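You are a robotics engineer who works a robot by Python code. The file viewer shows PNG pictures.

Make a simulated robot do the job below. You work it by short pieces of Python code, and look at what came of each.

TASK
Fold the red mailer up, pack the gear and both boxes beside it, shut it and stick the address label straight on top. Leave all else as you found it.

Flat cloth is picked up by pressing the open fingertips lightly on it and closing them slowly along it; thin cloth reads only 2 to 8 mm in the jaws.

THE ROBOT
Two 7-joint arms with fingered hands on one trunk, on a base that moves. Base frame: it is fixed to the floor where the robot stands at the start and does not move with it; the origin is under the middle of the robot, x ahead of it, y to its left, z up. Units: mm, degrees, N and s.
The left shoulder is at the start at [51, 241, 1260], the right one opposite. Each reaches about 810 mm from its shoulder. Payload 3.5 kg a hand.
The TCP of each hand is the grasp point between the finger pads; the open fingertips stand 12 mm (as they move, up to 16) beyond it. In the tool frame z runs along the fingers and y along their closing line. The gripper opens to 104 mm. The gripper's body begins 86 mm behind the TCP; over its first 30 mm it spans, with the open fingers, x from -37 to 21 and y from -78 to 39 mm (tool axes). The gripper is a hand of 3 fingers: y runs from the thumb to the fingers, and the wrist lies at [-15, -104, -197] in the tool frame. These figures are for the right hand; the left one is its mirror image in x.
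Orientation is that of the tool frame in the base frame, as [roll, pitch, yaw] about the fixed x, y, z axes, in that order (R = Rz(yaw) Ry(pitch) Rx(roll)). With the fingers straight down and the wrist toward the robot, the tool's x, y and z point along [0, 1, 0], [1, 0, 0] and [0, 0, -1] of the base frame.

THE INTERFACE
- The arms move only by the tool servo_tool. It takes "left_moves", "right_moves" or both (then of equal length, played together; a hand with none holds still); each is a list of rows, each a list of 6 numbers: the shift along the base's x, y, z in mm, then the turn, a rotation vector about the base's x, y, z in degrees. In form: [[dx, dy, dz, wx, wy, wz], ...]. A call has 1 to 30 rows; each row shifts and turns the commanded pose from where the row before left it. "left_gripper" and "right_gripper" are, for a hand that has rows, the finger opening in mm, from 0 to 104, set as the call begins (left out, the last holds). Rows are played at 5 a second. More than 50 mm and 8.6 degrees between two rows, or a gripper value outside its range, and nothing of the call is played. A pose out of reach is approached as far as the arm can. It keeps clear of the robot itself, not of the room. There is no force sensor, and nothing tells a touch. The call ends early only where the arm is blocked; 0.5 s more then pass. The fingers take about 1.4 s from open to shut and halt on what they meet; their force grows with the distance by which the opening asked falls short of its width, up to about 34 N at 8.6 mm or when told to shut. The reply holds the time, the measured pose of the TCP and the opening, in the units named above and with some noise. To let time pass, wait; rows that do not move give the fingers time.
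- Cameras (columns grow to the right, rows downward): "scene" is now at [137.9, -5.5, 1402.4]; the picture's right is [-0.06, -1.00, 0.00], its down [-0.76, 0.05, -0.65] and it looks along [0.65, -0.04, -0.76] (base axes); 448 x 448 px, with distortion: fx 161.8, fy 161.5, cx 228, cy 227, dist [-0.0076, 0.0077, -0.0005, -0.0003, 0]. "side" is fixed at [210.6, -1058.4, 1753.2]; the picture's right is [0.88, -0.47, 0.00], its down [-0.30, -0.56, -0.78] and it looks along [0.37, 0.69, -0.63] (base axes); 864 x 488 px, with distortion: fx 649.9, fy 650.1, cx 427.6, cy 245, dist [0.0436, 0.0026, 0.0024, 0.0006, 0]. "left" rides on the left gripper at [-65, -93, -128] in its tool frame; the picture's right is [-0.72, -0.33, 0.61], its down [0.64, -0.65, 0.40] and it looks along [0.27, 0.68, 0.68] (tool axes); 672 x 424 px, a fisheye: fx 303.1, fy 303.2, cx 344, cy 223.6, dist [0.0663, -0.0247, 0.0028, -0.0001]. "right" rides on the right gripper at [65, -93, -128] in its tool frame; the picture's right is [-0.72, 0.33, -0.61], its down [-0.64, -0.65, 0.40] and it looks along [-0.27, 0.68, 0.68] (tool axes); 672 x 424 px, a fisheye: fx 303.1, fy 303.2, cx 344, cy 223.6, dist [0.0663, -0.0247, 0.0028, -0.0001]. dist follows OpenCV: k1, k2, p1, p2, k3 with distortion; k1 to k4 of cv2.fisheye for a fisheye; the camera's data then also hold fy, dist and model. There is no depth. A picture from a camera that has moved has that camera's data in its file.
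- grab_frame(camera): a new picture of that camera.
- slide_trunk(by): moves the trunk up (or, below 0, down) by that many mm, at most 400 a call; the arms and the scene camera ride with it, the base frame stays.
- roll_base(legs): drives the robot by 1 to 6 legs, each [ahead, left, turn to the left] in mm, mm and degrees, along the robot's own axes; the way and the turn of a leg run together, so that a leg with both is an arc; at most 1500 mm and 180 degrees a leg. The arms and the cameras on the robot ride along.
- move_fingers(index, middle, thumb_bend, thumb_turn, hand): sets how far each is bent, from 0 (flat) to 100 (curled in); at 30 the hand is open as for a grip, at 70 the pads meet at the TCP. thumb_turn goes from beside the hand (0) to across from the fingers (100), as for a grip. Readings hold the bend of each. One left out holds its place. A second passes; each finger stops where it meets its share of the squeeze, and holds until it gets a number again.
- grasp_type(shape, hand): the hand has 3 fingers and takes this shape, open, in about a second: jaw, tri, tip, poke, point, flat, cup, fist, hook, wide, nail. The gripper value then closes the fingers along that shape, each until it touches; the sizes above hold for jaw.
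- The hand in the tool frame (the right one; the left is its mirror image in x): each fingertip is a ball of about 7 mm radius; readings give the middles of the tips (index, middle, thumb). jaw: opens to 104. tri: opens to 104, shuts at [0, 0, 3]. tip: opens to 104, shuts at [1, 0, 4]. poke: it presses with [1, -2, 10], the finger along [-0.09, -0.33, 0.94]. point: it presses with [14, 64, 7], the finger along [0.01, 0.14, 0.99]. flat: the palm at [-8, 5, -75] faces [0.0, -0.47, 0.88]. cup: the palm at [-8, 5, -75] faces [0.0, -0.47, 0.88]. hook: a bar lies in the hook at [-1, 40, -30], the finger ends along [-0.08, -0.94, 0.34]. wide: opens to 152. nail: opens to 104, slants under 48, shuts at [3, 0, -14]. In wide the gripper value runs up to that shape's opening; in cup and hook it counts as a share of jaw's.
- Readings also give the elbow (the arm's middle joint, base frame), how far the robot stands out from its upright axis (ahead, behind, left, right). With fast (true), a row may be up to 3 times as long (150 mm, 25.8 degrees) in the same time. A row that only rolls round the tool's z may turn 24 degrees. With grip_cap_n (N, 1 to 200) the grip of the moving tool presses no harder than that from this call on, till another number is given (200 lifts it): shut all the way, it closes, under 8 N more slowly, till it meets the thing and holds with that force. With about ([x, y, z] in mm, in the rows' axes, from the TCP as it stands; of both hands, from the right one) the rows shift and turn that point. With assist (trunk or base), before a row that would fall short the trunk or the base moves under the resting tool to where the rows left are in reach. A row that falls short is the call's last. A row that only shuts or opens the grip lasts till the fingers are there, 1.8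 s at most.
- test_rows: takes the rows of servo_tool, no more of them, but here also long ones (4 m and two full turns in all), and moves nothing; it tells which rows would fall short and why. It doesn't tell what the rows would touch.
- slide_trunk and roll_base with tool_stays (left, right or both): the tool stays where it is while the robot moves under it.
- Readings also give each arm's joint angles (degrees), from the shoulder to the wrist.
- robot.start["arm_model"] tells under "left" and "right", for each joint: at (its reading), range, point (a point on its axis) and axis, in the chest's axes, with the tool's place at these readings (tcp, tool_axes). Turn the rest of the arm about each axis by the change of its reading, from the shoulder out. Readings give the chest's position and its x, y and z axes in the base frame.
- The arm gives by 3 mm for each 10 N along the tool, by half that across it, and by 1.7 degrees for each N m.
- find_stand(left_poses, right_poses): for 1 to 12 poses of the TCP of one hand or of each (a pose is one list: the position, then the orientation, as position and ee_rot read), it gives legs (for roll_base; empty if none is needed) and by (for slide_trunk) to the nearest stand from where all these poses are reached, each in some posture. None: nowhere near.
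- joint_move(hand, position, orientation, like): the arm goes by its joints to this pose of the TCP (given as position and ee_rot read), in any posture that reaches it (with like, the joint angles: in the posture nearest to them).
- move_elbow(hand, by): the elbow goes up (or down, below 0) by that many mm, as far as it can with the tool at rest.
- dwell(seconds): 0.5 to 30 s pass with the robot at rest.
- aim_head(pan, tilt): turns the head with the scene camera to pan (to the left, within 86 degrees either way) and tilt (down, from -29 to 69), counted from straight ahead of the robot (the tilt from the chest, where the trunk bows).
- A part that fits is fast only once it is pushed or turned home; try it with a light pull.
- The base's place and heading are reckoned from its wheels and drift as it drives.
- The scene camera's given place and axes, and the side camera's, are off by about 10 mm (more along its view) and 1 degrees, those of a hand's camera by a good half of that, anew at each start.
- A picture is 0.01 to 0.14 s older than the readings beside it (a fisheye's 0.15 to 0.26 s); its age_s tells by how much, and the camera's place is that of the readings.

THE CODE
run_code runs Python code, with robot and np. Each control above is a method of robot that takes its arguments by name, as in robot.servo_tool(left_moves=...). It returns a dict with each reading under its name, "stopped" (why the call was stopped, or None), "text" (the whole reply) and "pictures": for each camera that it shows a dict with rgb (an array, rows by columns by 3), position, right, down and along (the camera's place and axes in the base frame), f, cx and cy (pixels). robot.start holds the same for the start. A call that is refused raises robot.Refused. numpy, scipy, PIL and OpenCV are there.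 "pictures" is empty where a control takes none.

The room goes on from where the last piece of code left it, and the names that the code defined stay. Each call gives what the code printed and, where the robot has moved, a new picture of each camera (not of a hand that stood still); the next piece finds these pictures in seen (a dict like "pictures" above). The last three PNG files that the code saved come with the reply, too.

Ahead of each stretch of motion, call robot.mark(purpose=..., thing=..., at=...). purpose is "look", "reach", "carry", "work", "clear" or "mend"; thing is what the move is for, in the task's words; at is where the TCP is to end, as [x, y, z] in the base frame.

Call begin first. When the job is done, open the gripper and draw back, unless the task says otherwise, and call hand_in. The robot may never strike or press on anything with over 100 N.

Request:
begin()

```text
The code runs in /workdir/runs/start0.
clock: 0.0
left_position: [440.2, 174.2, 1040.8]
left_ee_rot: [-179.9, -0.1, 90.0]
left_opening: 103.8
left_shape: jaw
left_bend: [30.0, 30.0, 30.0, 97.0]
left_fingertips: [[-6.3, 57.7, 2.2], [9.9, 59.5, 3.8], [0.0, -59.1, 2.3]]
left_joint angles: [39.5, 26.8, -29.6, 132.0, 23.8, -113.8, 43.4]
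left_elbow: [229.4, 365.1, 1044.1]
right_position: [309.3, -484.4, 1015.4]
right_ee_rot: [180.0, 0.1, 89.9]
right_opening: 103.6
right_shape: jaw
right_bend: [30.0, 30.0, 30.0, 97.0]
right_fingertips: [[5.9, 58.0, 3.7], [-11.6, 59.5, 4.5], [0.2, -58.9, 1.8]]
right_joint angles: [-21.0, 40.9, 53.4, 128.5, 63.2, -89.2, -3.9]
right_elbow: [-24.4, -456.4, 1060.1]
trunk travel left (down, up): [-356.0, 398.0]
robot x, y, heading: [-2.2, 0.8, 0.1]
stands out: [516.0, 240.0, 436.0, 549.0]
chest position: [31.2, -0.1, 1261.7]
chest axes: [[0.9962, 0.0, -0.087], [0.0, 1.0, 0.0], [0.087, 0.0, 0.9962]]
head pan, tilt: [-3.6, 49.2]
at 0 s; pictures: scene, right, left, side
```

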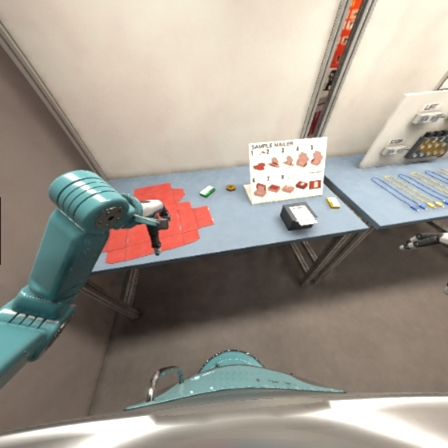

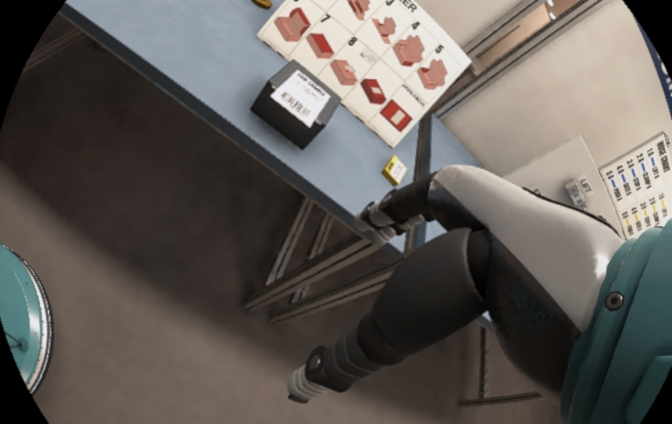

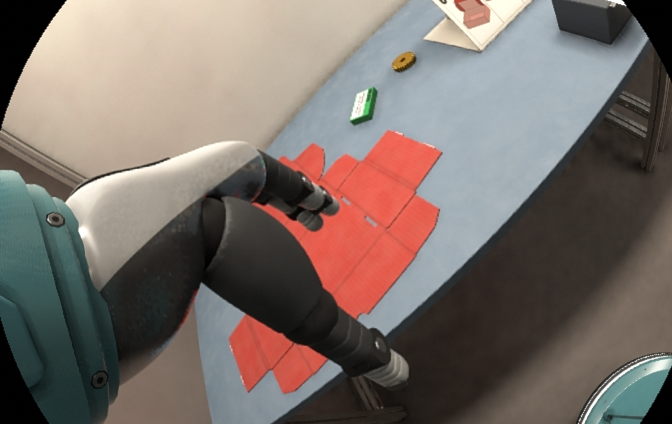

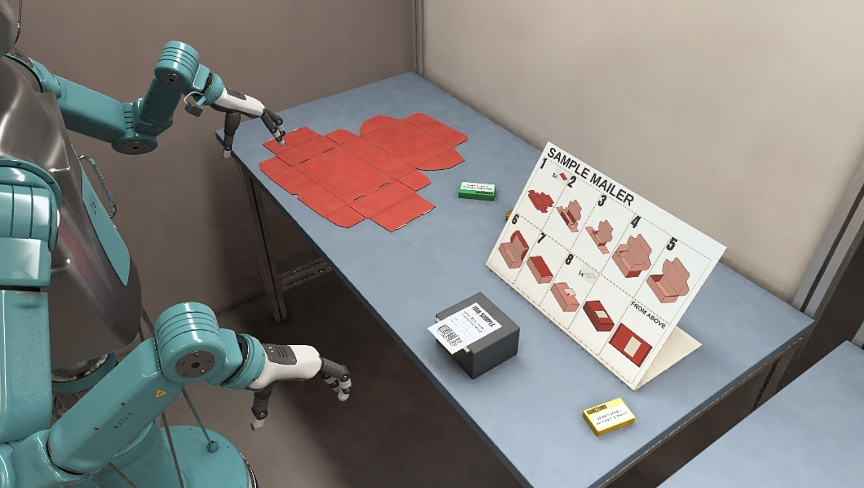

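```python
from PIL import Image
import cv2, json
S=robot.start
print(S.keys())
P0=S['pictures']
for k,v in P0.items():
    print(k,{a:(b if a!='rgb' else b.shape) for a,b in v.items()})
print(json.dumps(S['arm_model'],default=lambda o:o.tolist() if hasattr(o,'tolist') else str(o)))
def crop(p,x0,y0,x1,y1,s,name):
    im=Image.fromarray(np.array(p['rgb']).astype(np.uint8)).crop((x0,y0,x1,y1))
    im=im.resize((int((x1-x0)*s),int((y1-y0)*s)),Image.BICUBIC); im.save(name)
crop(P0['side'],470,130,740,400,4,'card.png')
crop(P0['side'],240,90,520,250,5,'mail.png')
crop(P0['scene'],80,120,350,280,5,'scene.png')
```

```text
dict_keys(['stopped', 'text', 'clock', 'left_position', 'left_ee_rot', 'left_opening', 'left_shape', 'left_bend', 'left_fingertips', 'left_joint angles', 'left_elbow', 'right_position', 'right_ee_rot', 'right_opening', 'right_shape', 'right_bend', 'right_fingertips', 'right_joint angles', 'right_elbow', 'trunk travel left (down, up)', 'robot x, y, heading', 'stands out', 'chest position', 'chest axes', 'head pan, tilt', 'pictures', 'arm_model'])
scene {'position': array([ 137.9,   -5.5, 1402.4]), 'right': array([-0.0632, -0.998 ,  0.    ]), 'down': array([-0.7552,  0.0478, -0.6537]), 'along': array([ 0.6524, -0.0413, -0.7567]), 'f': 161.8, 'cx': 228.0, 'cy': 227.0, 'fy': 161.5, 'dist': array([-0.0076,  0.0077, -0.0005, -0.0003,  0.    ]), 'model': 'radial', 'age_s': 0.04, 'rgb': (448, 448, 3)}
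right {'position': array([ 217.6, -418.5, 1145.5]), 'right': array([ 0.3259, -0.7197,  0.6131]), 'down': array([-0.653 , -0.6404, -0.4045]), 'along': array([ 0.6837, -0.2684, -0.6786]), 'f': 303.1, 'cx': 344.0, 'cy': 223.6, 'fy': 303.2, 'dist': array([ 0.0663, -0.0247,  0.0028, -0.0001]), 'model': 'fisheye', 'age_s': 0.205, 'rgb': (424, 672, 3)}
left {'position': array([ 346.5,  110.3, 1169.2]), 'right': array([-0.3259, -0.7197, -0.613 ]), 'down': array([-0.6531,  0.6402, -0.4044]), 'along': array([ 0.6836,  0.2686, -0.6787]), 'f': 303.1, 'cx': 344.0, 'cy': 223.6, 'fy': 303.2, 'dist': array([ 0.0663, -0.0247,  0.0028, -0.0001]), 'model': 'fisheye', 'age_s': 0.231, 'rgb': (424, 672, 3)}
side {'position': array([  210.6, -1058.4,  1753.2]), 'right': array([ 0.8825, -0.4702,  0.    ]), 'down': array([-0.2958, -0.5552, -0.7773]), 'along': array([ 0.3655,  0.686 , -0.6291]), 'f': 649.9, 'cx': 427.6, 'cy': 245.0, 'fy': 650.1, 'dist': array([0.0436, 0.0026, 0.0024, 0.0006, 0.    ]), 'model': 'radial', 'age_s': 0.077, 'rgb': (488, 864, 3)}
{"left": {"at": [39.47, 26.84, -29.6, 132.0, 23.82, -113.76, 43.41], "range": [[-66.0, 170.0], [-23.0, 147.0], [-147.0, 147.0], [2.0, 144.0], [-164.0, 164.0], [-115.0, 115.0], [-172.0, 172.0]], "point": [[20.0, 173.5, 0.0], [20.0, 240.5, 0.0], [71.3, 281.4, -62.3], [214.4, 364.0, -196.8], [262.2, 309.1, -137.9], [304.7, 189.9, 2.9], [341.5, 190.0, -38.0]], "axis": [[0.0, -1.0, 0.0], [0.7719, 0.0, 0.6357], [-0.5672, -0.4515, 0.6888], [-0.1317, -0.7759, -0.617], [-0.2246, 0.6296, -0.7438], [-0.5104, -0.7262, -0.4606], [-0.6693, -0.0009, 0.743]], "slides": [false, false, false, false, false, false, false], "tcp": [426.0, 175.0, -184.5], "tool_axes": [[-0.0003, 1.0, 0.0009], [0.9962, 0.0003, 0.0873], [0.0873, 0.0009, -0.9962]]}, "right": {"at": [-20.95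, 40.87, 53.39, 128.49, 63.2, -89.16, -3.89], "range": [[-66.0, 170.0], [-23.0, 147.0], [-147.0, 147.0], [2.0, 144.0], [-164.0, 164.0], [-115.0, 115.0], [-172.0, 172.0]], "point": [[20.0, -173.5, 0.0], [20.0, -240.5, 0.0], [-4.5, -299.7, -63.9], [-40.2, -455.3, -205.0], [34.0, -486.9, -157.4], [176.2, -499.8, -33.1], [213.0, -499.8, -74.0]], "axis": [[0.0, -1.0, 0.0], [-0.9339, 0.0, 0.3576], [-0.2704, -0.6544, -0.7061], [-0.6101, -0.4509, 0.6515], [0.7512, -0.0678, 0.6566], [-0.0503, -0.9977, -0.0455], [0.669, 0.0001, -0.7432]], "slides": [false, false, false, false, false, false, false], "tcp": [297.4, -484.6, -220.5], "tool_axes": [[-0.0001, 1.0, 0.0001], [0.9962, 0.0001, 0.087], [0.087, 0.0001, -0.9962]]}}
at 0 s; pictures: card.png, mail.png, scene.png
```

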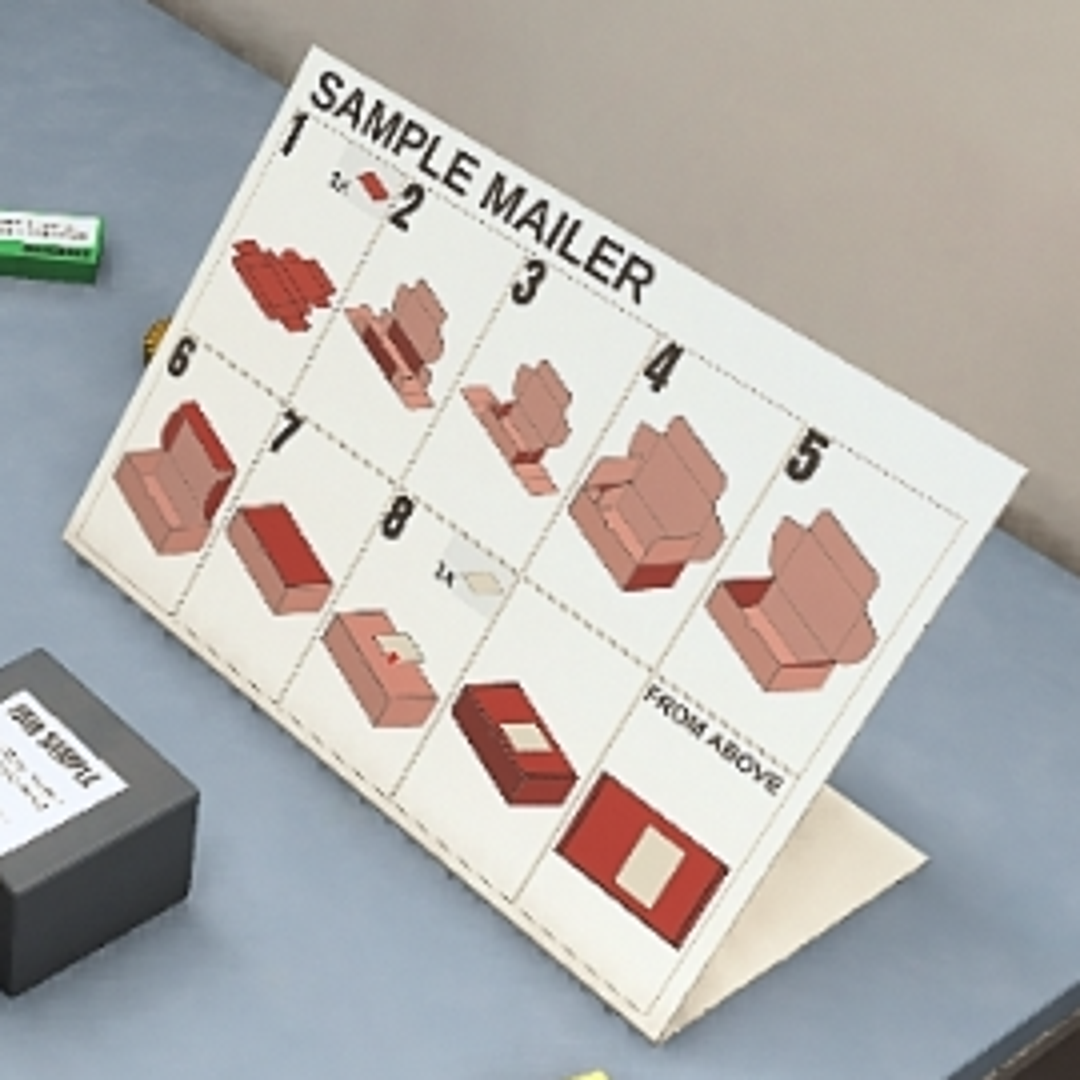

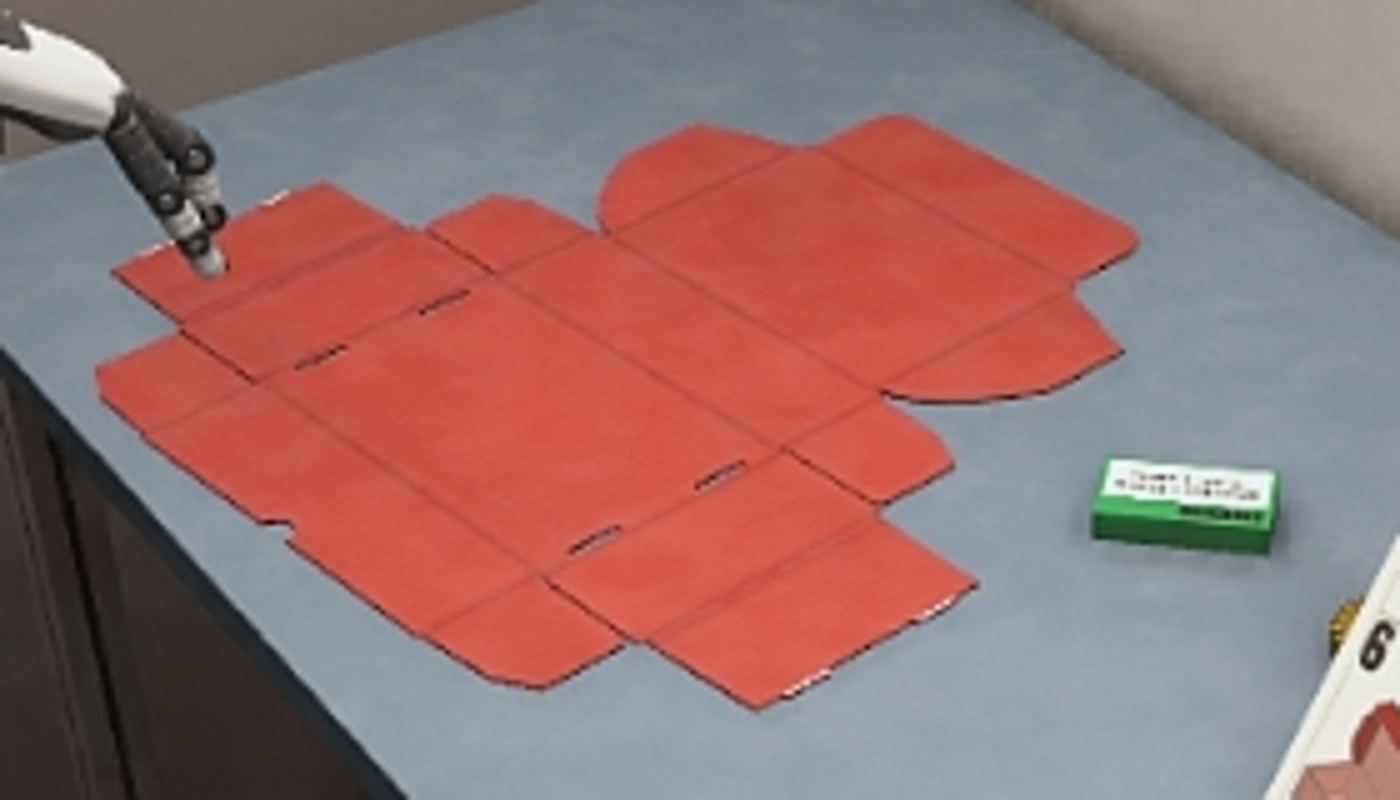

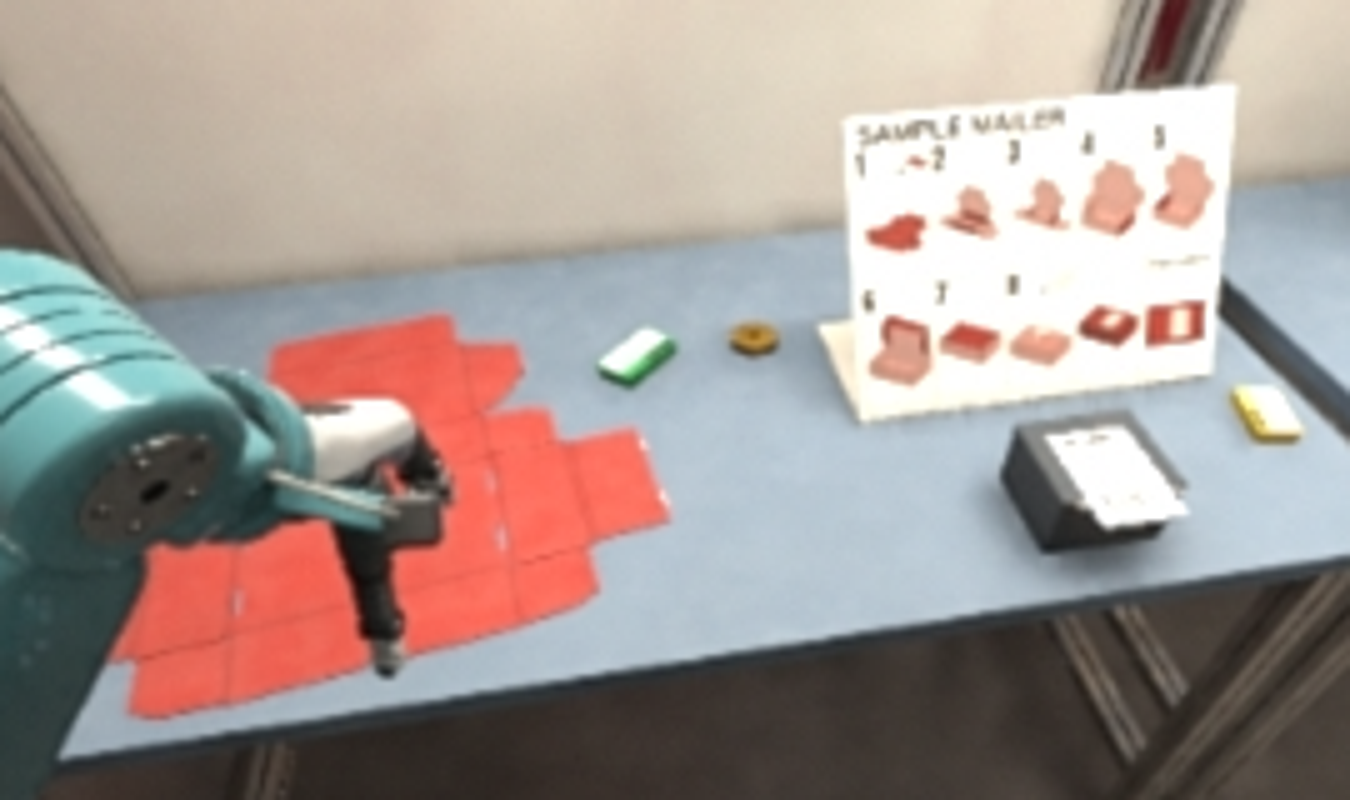

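```python
def grab(cam,n=1):
    acc=None
    for i in range(n):
        r=robot.grab_frame(camera=cam)
        p=r['pictures'][cam]
        a=np.array(p['rgb']).astype(float)
        acc=a if acc is None else acc+a
    p=dict(p); p['rgb']=np.clip(acc/n,0,255).astype(np.uint8)
    return p
A={c:grab(c,6) for c in ['side','scene','left','right']}
def K(p): return np.array([[p['f'],0,p['cx']],[0,p.get('fy',p['f']),p['cy']],[0,0,1.]])
def Rc(p):
    R=np.array([p['right'],p['down'],p['along']],float)
    u,s,vt=np.linalg.svd(R); return u@vt
def ray(p,uv):
    uv=np.array(uv,float).reshape(-1,1,2)
    if p['model']=='fisheye':
        n=cv2.fisheye.undistortPoints(uv,K(p),np.array(p['dist'],float))
    else:
        n=cv2.undistortPoints(uv,K(p),np.array(p['dist'],float))
    n=n.reshape(-1,2); d=np.c_[n,np.ones(len(n))]@Rc(p)
    return d/np.linalg.norm(d,axis=1)[:,None]
def proj(p,X):
    X=np.array(X,float).reshape(-1,3); c=(X-np.array(p['position']))@Rc(p).T
    if p['model']=='fisheye':
        r=np.hypot(c[:,0],c[:,1]); th=np.arctan2(r,c[:,2]); k=p['dist']
        td=th*(1+k[0]*th**2+k[1]*th**4+k[2]*th**6+k[3]*th**8)
        s=td/np.maximum(r,1e-9)
        return np.c_[p['f']*c[:,0]*s+p['cx'],p['fy']*c[:,1]*s+p['cy']]
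    x=c[:,0]/c[:,2]; y=c[:,1]/c[:,2]; k1,k2,p1,p2,k3=p['dist']; r2=x*x+y*y
    f=1+k1*r2+k2*r2**2+k3*r2**3
    xd=x*f+2*p1*x*y+p2*(r2+2*x*x); yd=y*f+p1*(r2+2*y*y)+2*p2*x*y
    return np.c_[p['f']*xd+p['cx'],p['fy']*yd+p['cy']]
def onz(p,uv,z):
    d=ray(p,uv); o=np.array(p['position']); t=(z-o[2])/d[:,2]; return o+d*t[:,None]
def tri(obs):
    M=np.zeros((3,3)); b=np.zeros(3); L=[]
    for p,uv in obs:
        d=ray(p,uv)[0]; o=np.array(p['position']); Q=np.eye(3)-np.outer(d,d); M+=Q; b+=Q@o; L.append((Q,o))
    X=np.linalg.solve(M,b); return X,[float(np.linalg.norm(Q@(X-o))) for Q,o in L]
crop(A['left'],220,60,460,400,4,'left.png')
crop(A['right'],240,0,490,200,5,'right.png')
# card rectified from side
src=np.float32([[470+313/4,130+45/4],[470+1028/4,130+468/4],[470+657/4,130+1044/4],[470+63/4,130+540/4]])-0.4
H=cv2.getPerspectiveTransform(src,np.float32([[0,0],[1500,0],[1500,1050],[0,1050]]))
Image.fromarray(cv2.warpPerspective(A['side']['rgb'],H,(1500,1050),flags=cv2.INTER_LANCZOS4)).save('card.png')
```

```text
at 0 s; pictures: left.png, right.png, card.png
```

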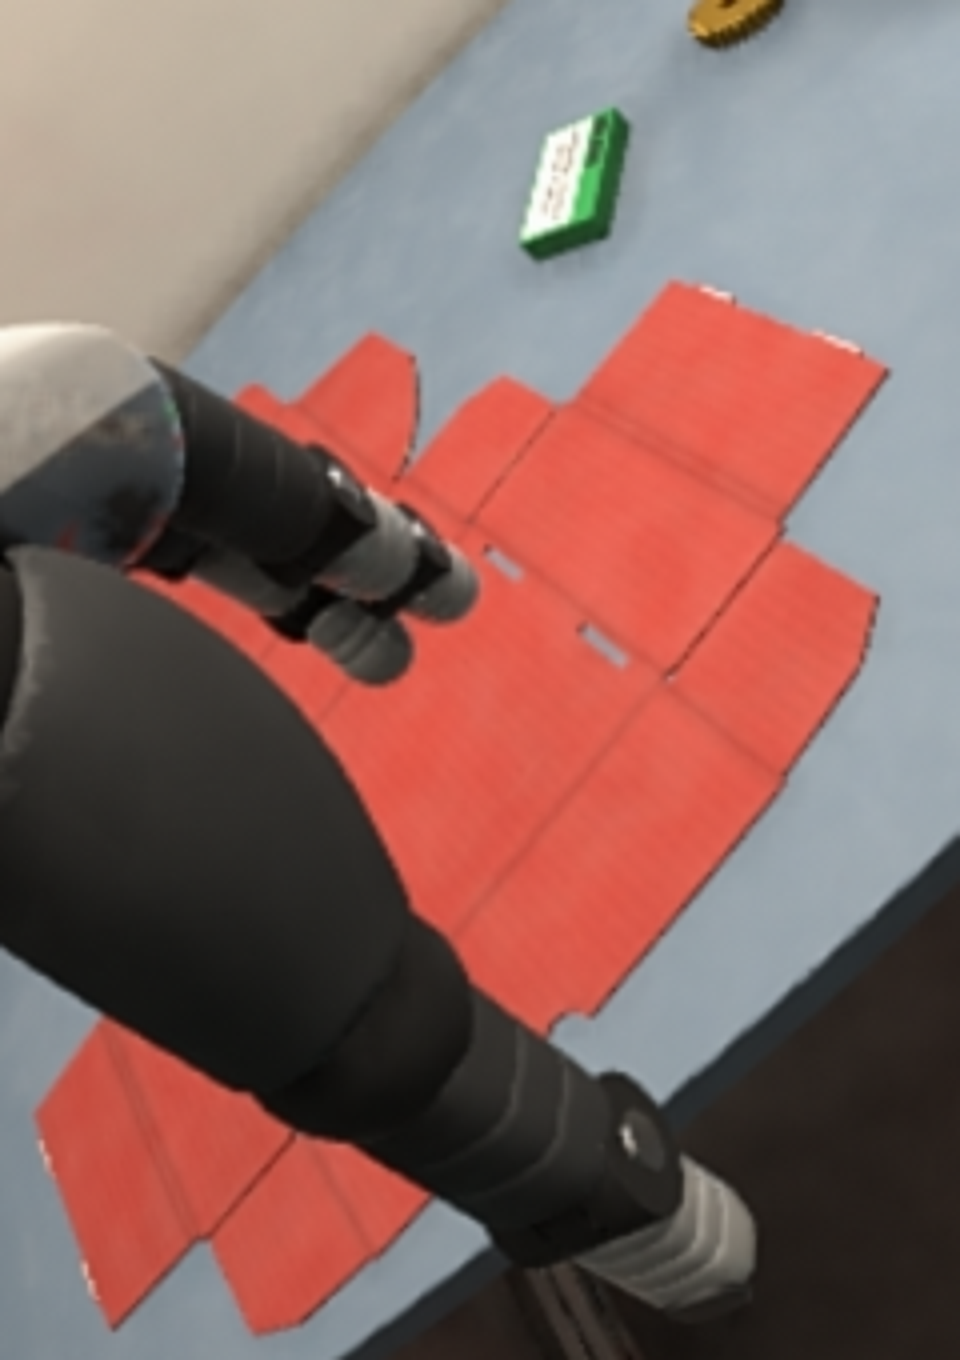

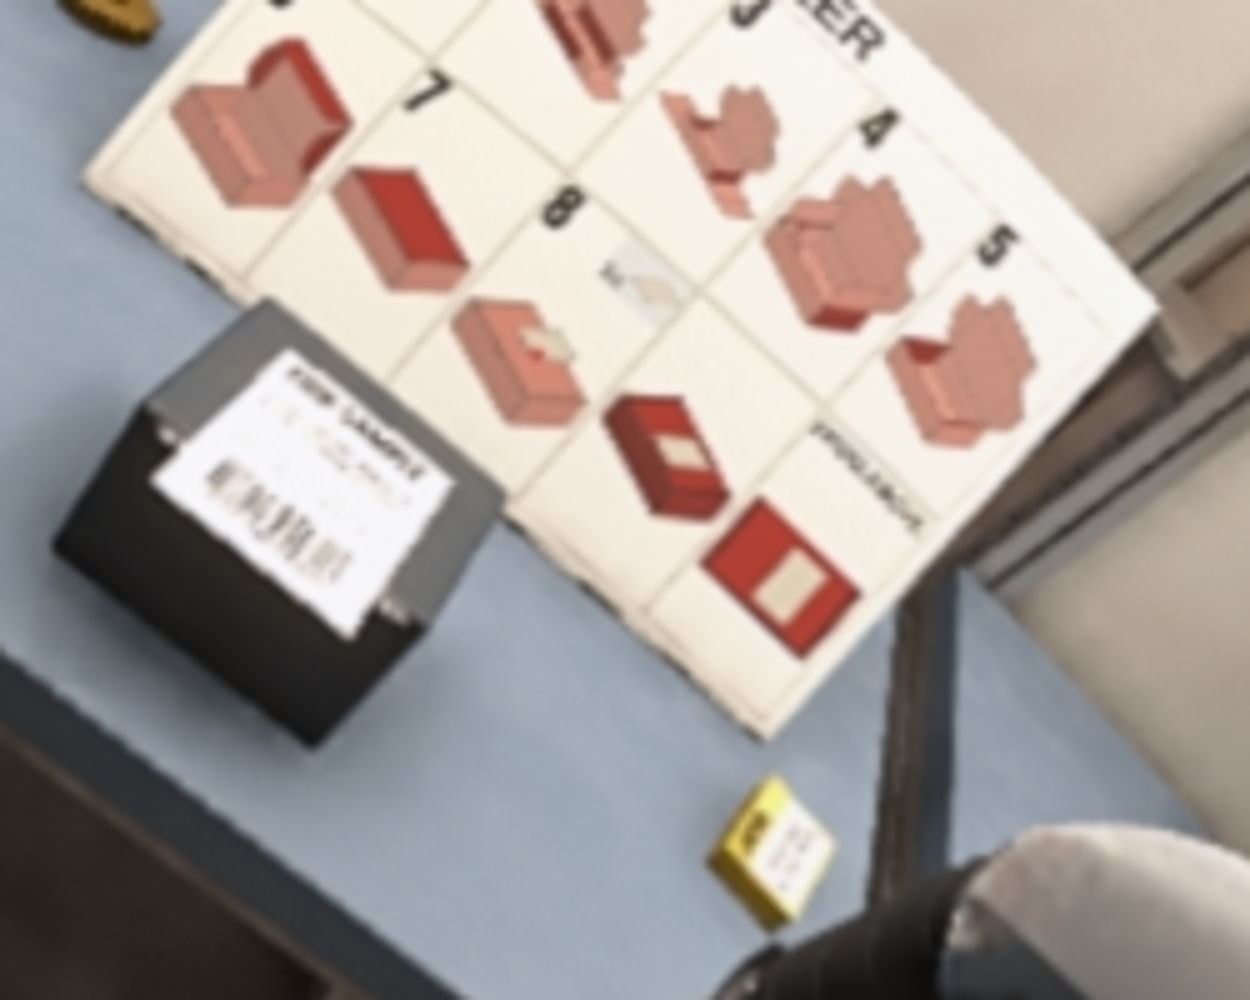

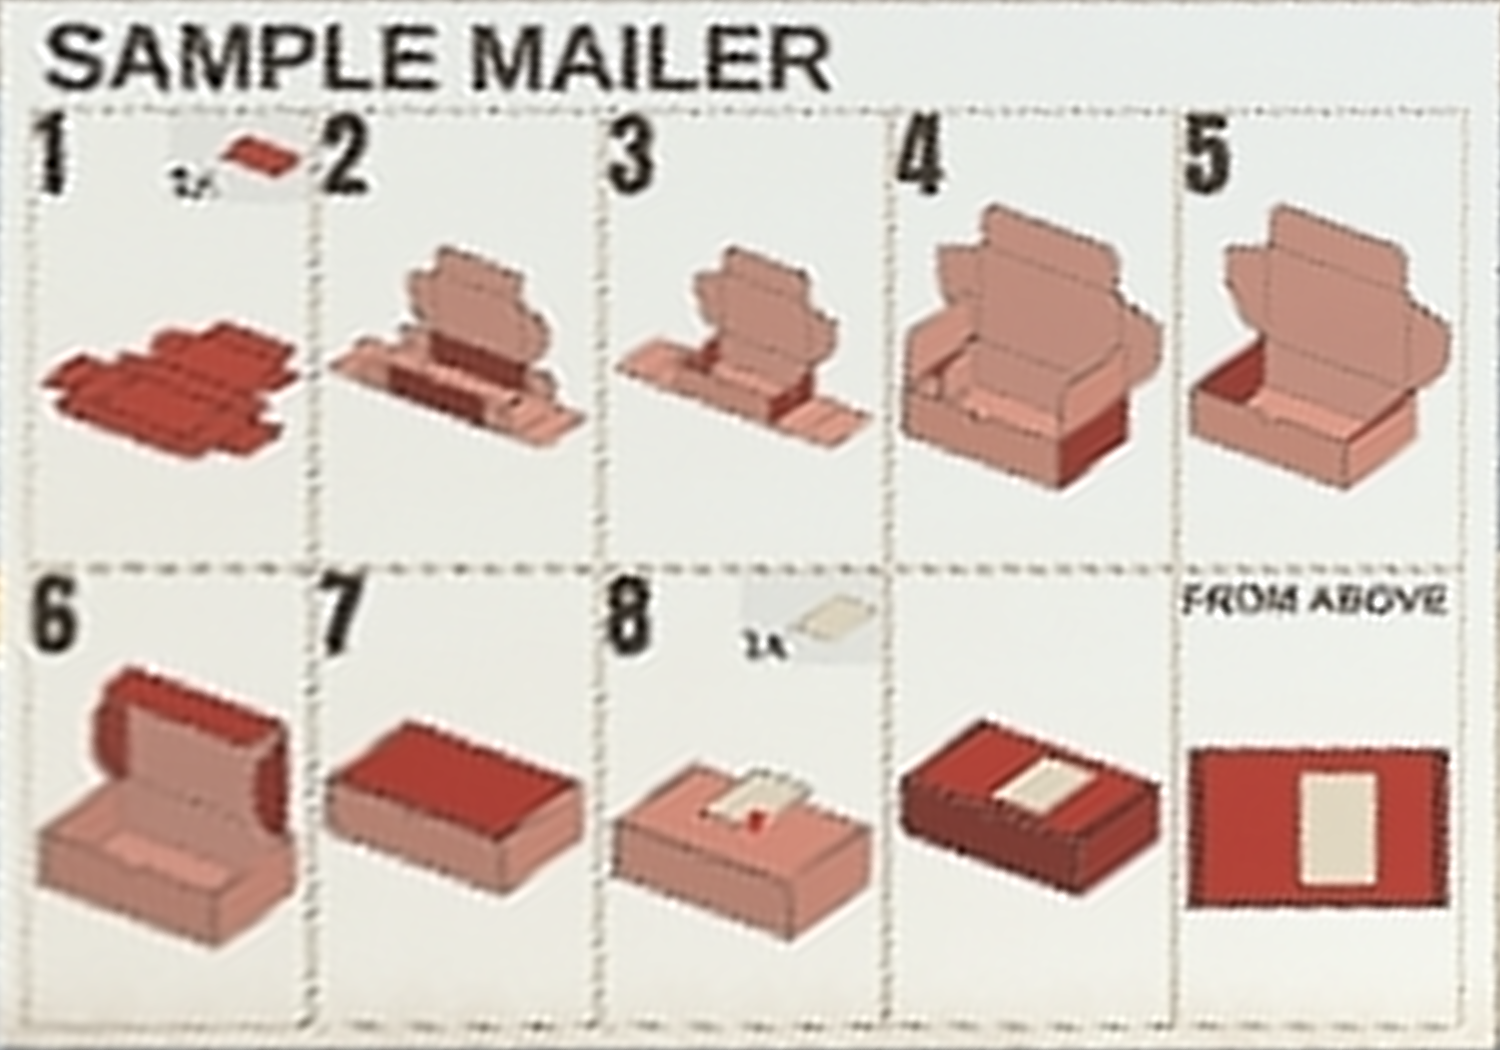

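```python
def cv(x0,y0,s): return lambda X,Y:(x0+X/s-0.5,y0+Y/s-0.5)
sd=cv(240,90,5); lf=cv(220,60,4); sc=cv(80,120,5)
pts={'RIfar':[sd(978,583),lf(671,281),sc(638,428)],
'RInear':[sd(757,710),lf(889,371),sc(670,520)],
'bNR':[sd(542,577),lf(668,680),sc(512,566)],
'bFR':[sd(783,447),lf(470,521),sc(490,452)],
'LInear':[sd(111,270),lf(113,1329),None],
'LIfar':[sd(325,182),lf(36,1113),None],
'dustR':[sd(1124,350),lf(372,332),sc(519,343)],
'earFR':[sd(545,690),lf(879,598),sc(598,590)],
'earFL':[sd(96,368),lf(256,1334),sc(130,712)]}
for k,v in pts.items():
    X,e=tri([(A['side'],v[0]),(A['left'],v[1])])
    s=f"{k} side+left {X.round(1)} {np.round(e,1)}"
    if v[2]:
        X2,e2=tri([(A['side'],v[0]),(A['scene'],v[2])]); X3,e3=tri([(A['left'],v[1]),(A['scene'],v[2])])
        s+=f" side+scene {X2.round(1)} {np.round(e2,1)} left+scene {X3.round(1)} {np.round(e3,1)}"
    print(s)
```

```text
RIfar side+left [838.8  88.8 807.5] [9.5 9.5] side+scene [825.9  70.5 818.3] [14.3 14.3] left+scene [903.3  78.9 740. ] [6.8 6.8]
RInear side+left [697.6  50.7 806.6] [9.3 9.3] side+scene [688.7  35.6 815.5] [13.5 13.5] left+scene [750.1  37.3 732.8] [3. 3.]
bNR side+left [649.7 197.6 807.8] [8.8 8.8] side+scene [642.8 186.2 811.8] [13.9 13.9] left+scene [765.1 231.8 646.9] [2.8 2.8]
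bFR side+left [805.2 240.  809.9] [10.1 10.1] side+scene [797.5 227.8 816.4] [13. 13.] left+scene [826.8 240.9 776.4] [4.9 4.9]
LInear side+left [550.3 584.  812.1] [7.2 7.2]
LIfar side+left [697.1 635.7 803.7] [8. 8.]
dustR side+left [1013.5  239.8  807.1] [11.2 11.2] side+scene [999.4 222.4 815.4] [16.3 16.3] left+scene [1006.8  228.7  795.1] [7.7 7.7]
earFR side+left [615.5 113.7 806.7] [8.8 8.8] side+scene [609.1 102.7 811. ] [13.4 13.4] left+scene [661.3 113.  724.6] [1.8 1.8]
earFL side+left [510.1 481.6 816.6] [7.1 7.1] side+scene [506.8 483.1 809.8] [13.4 13.4] left+scene [504.5 487.6 799.3] [6.3 6.3]
at 0 s; pictures: none, as the robot has not moved
```

```python
def topview(p,z,xr,yr,s,name=None,grid=50):
    xs=np.arange(xr[1],xr[0],-1/s); ys=np.arange(yr[1],yr[0],-1/s)
    Y,X=np.meshgrid(ys,xs)
    uv=proj(p,np.c_[X.ravel(),Y.ravel(),np.full(X.size,z)]).reshape(X.shape+(2,)).astype(np.float32)
    im=cv2.remap(np.array(p['rgb']).astype(np.uint8),uv[...,0],uv[...,1],cv2.INTER_CUBIC)
    if grid:
        for x in np.arange(np.ceil(xr[0]/grid)*grid,xr[1],grid):
            r=int(round((xr[1]-x)*s)); cv2.line(im,(0,r),(12,r),(255,255,0),1); cv2.putText(im,str(int(x)),(14,r+4),0,0.4,(255,255,0),1)
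            for y in np.arange(np.ceil(yr[0]/grid)*grid,yr[1],grid):
                c=int(round((yr[1]-y)*s)); cv2.drawMarker(im,(c,r),(255,255,0),cv2.MARKER_CROSS,5,1)
        for y in np.arange(np.ceil(yr[0]/grid)*grid,yr[1],grid):
            c=int(round((yr[1]-y)*s)); cv2.putText(im,str(int(y)),(c-12,12),0,0.4,(255,255,0),1)
    if name: Image.fromarray(im).save(name)
    return im
topview(A['side'],807,(430,1250),(-750,800),1,'t1.png');
topview(A['side'],807,(450,1130),(0,700),2,'t2.png');
topview(A['scene'],807,(430,1250),(-750,800),1,'t3.png');
```

```text
at 0 s; pictures: t1.png, t2.png, t3.png
```

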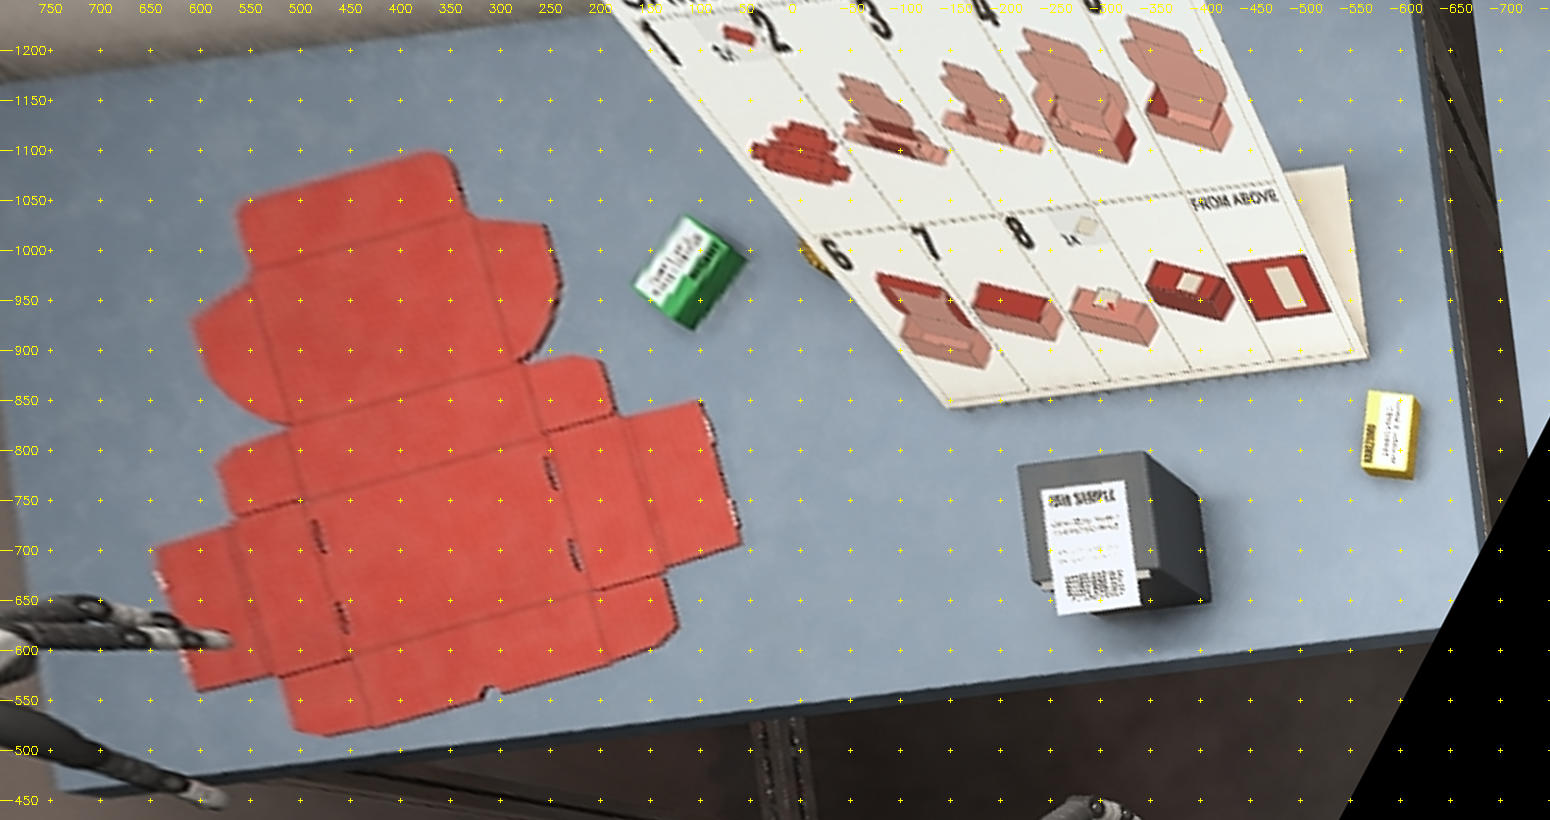

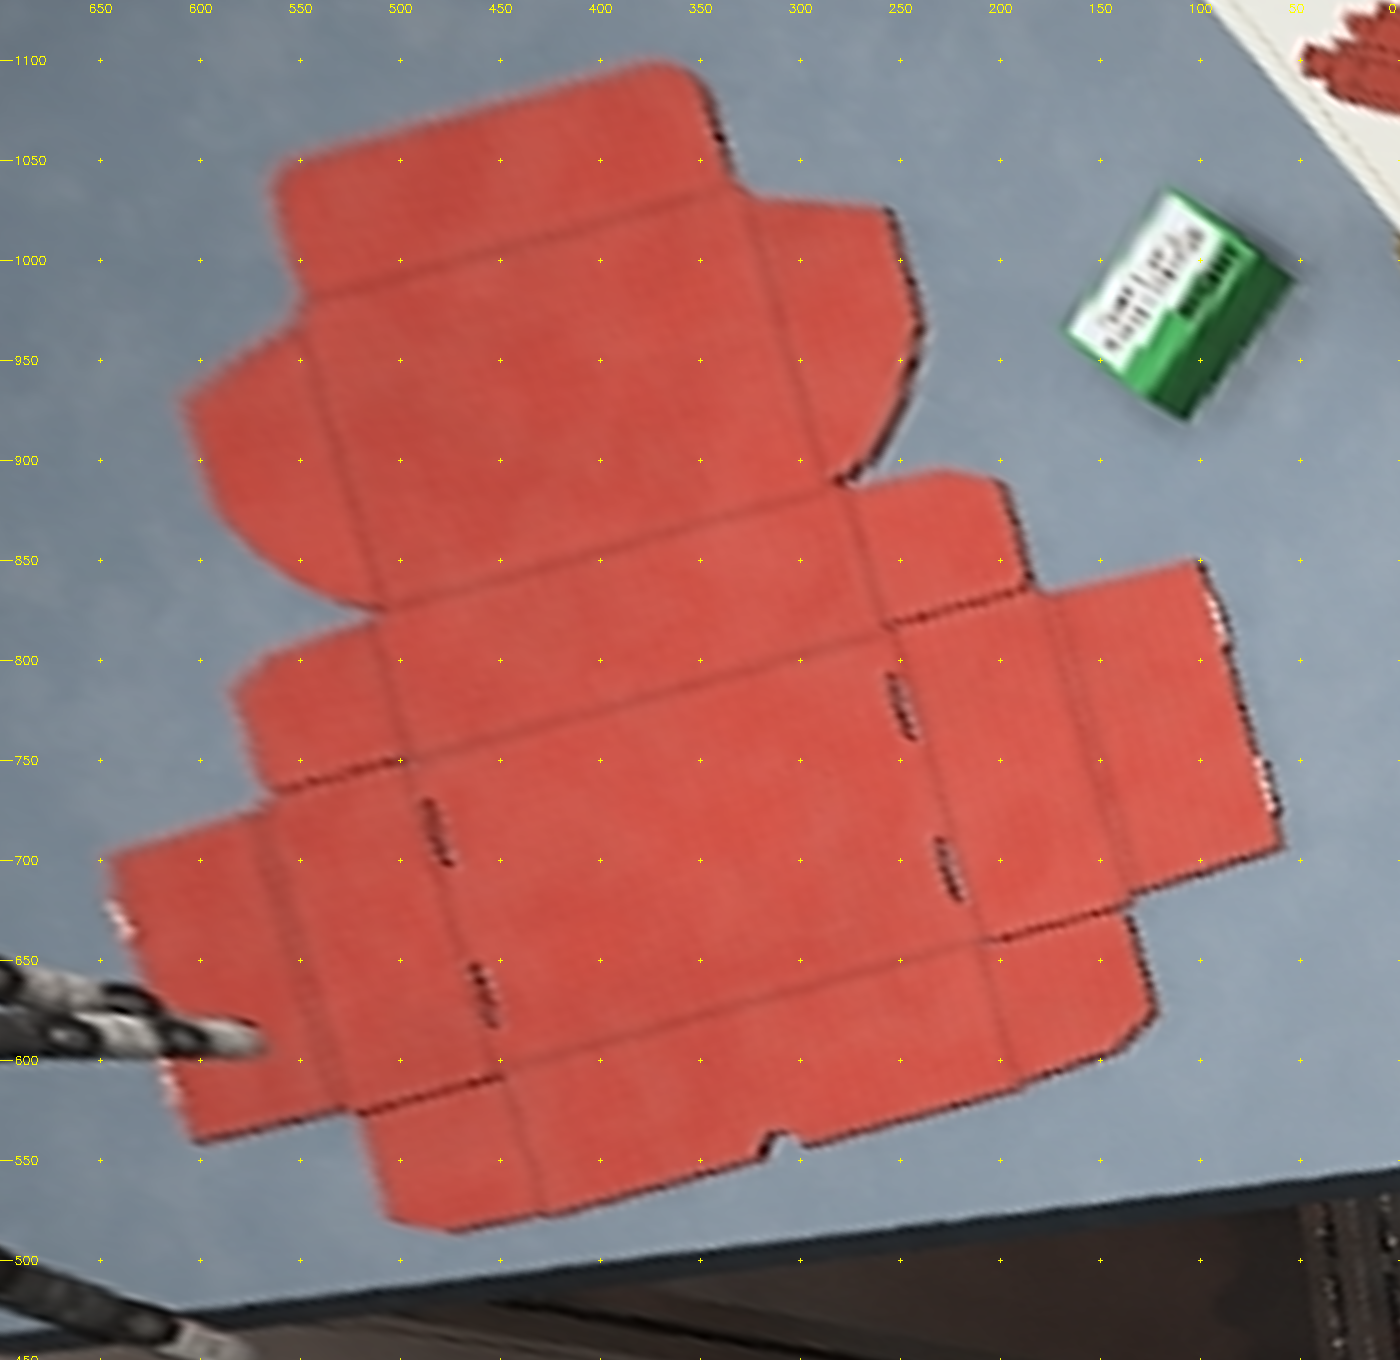

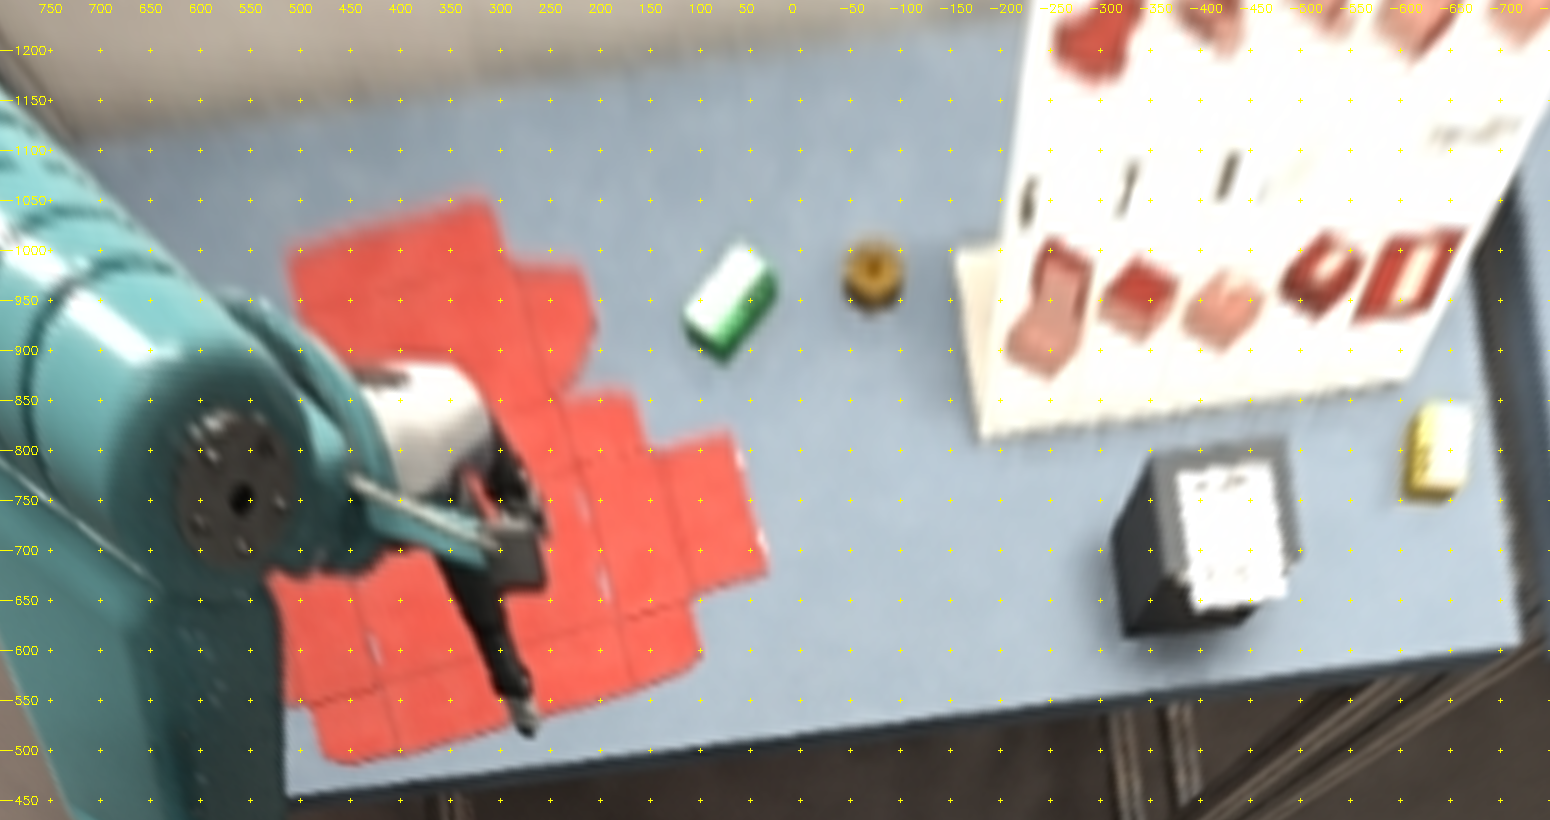

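```python
from scipy.spatial.transform import Rotation as Rot
def Rm(e): return Rot.from_euler('xyz',e,degrees=True).as_matrix()
def tips(r,h):
    return np.array(r[h+'_position'])+np.array(r[h+'_fingertips'])@Rm(r[h+'_ee_rot']).T
def cropim(p,x0,y0,x1,y1,s,pts=None,gain=1.0):
    a=np.array(p['rgb']).astype(float)
    if gain!=1: a=255*(a/255)**(1/gain)
    im=Image.fromarray(a.astype(np.uint8)).crop((x0,y0,x1,y1)).resize((int((x1-x0)*s),int((y1-y0)*s)),Image.BICUBIC)
    im=np.array(im)
    if pts is not None:
        for q in proj(p,pts):
            cv2.drawMarker(im,(int((q[0]+.5-x0)*s),int((q[1]+.5-y0)*s)),(0,255,0),cv2.MARKER_CROSS,9,1)
    return im
def save(name,*ims,vert=False):
    if vert:
        w=max(i.shape[1] for i in ims); Image.fromarray(np.vstack([np.pad(i,((0,4),(0,w-i.shape[1]),(0,0))) for i in ims])).save(name)
    else:
        h=max(i.shape[0] for i in ims); Image.fromarray(np.hstack([np.pad(i,((0,h-i.shape[0]),(0,4),(0,0))) for i in ims])).save(name)
TL=tips(S,'left'); TR=tips(S,'right')
save('a.png',cropim(A['left'],330,310,430,410,7,TL,1.5),cropim(A['left'],270,160,370,260,7,TL,1.5))
save('b.png',cropim(A['right'],270,320,370,420,7,TR,1.5),cropim(A['right'],340,170,440,270,7,TR,1.5))
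save('c.png',cropim(A['side'],160,290,380,450,4,TR,1.5),cropim(A['side'],150,40,310,180,4,TL,1.5))
```

```text
at 0 s; pictures: a.png, b.png, c.png
```

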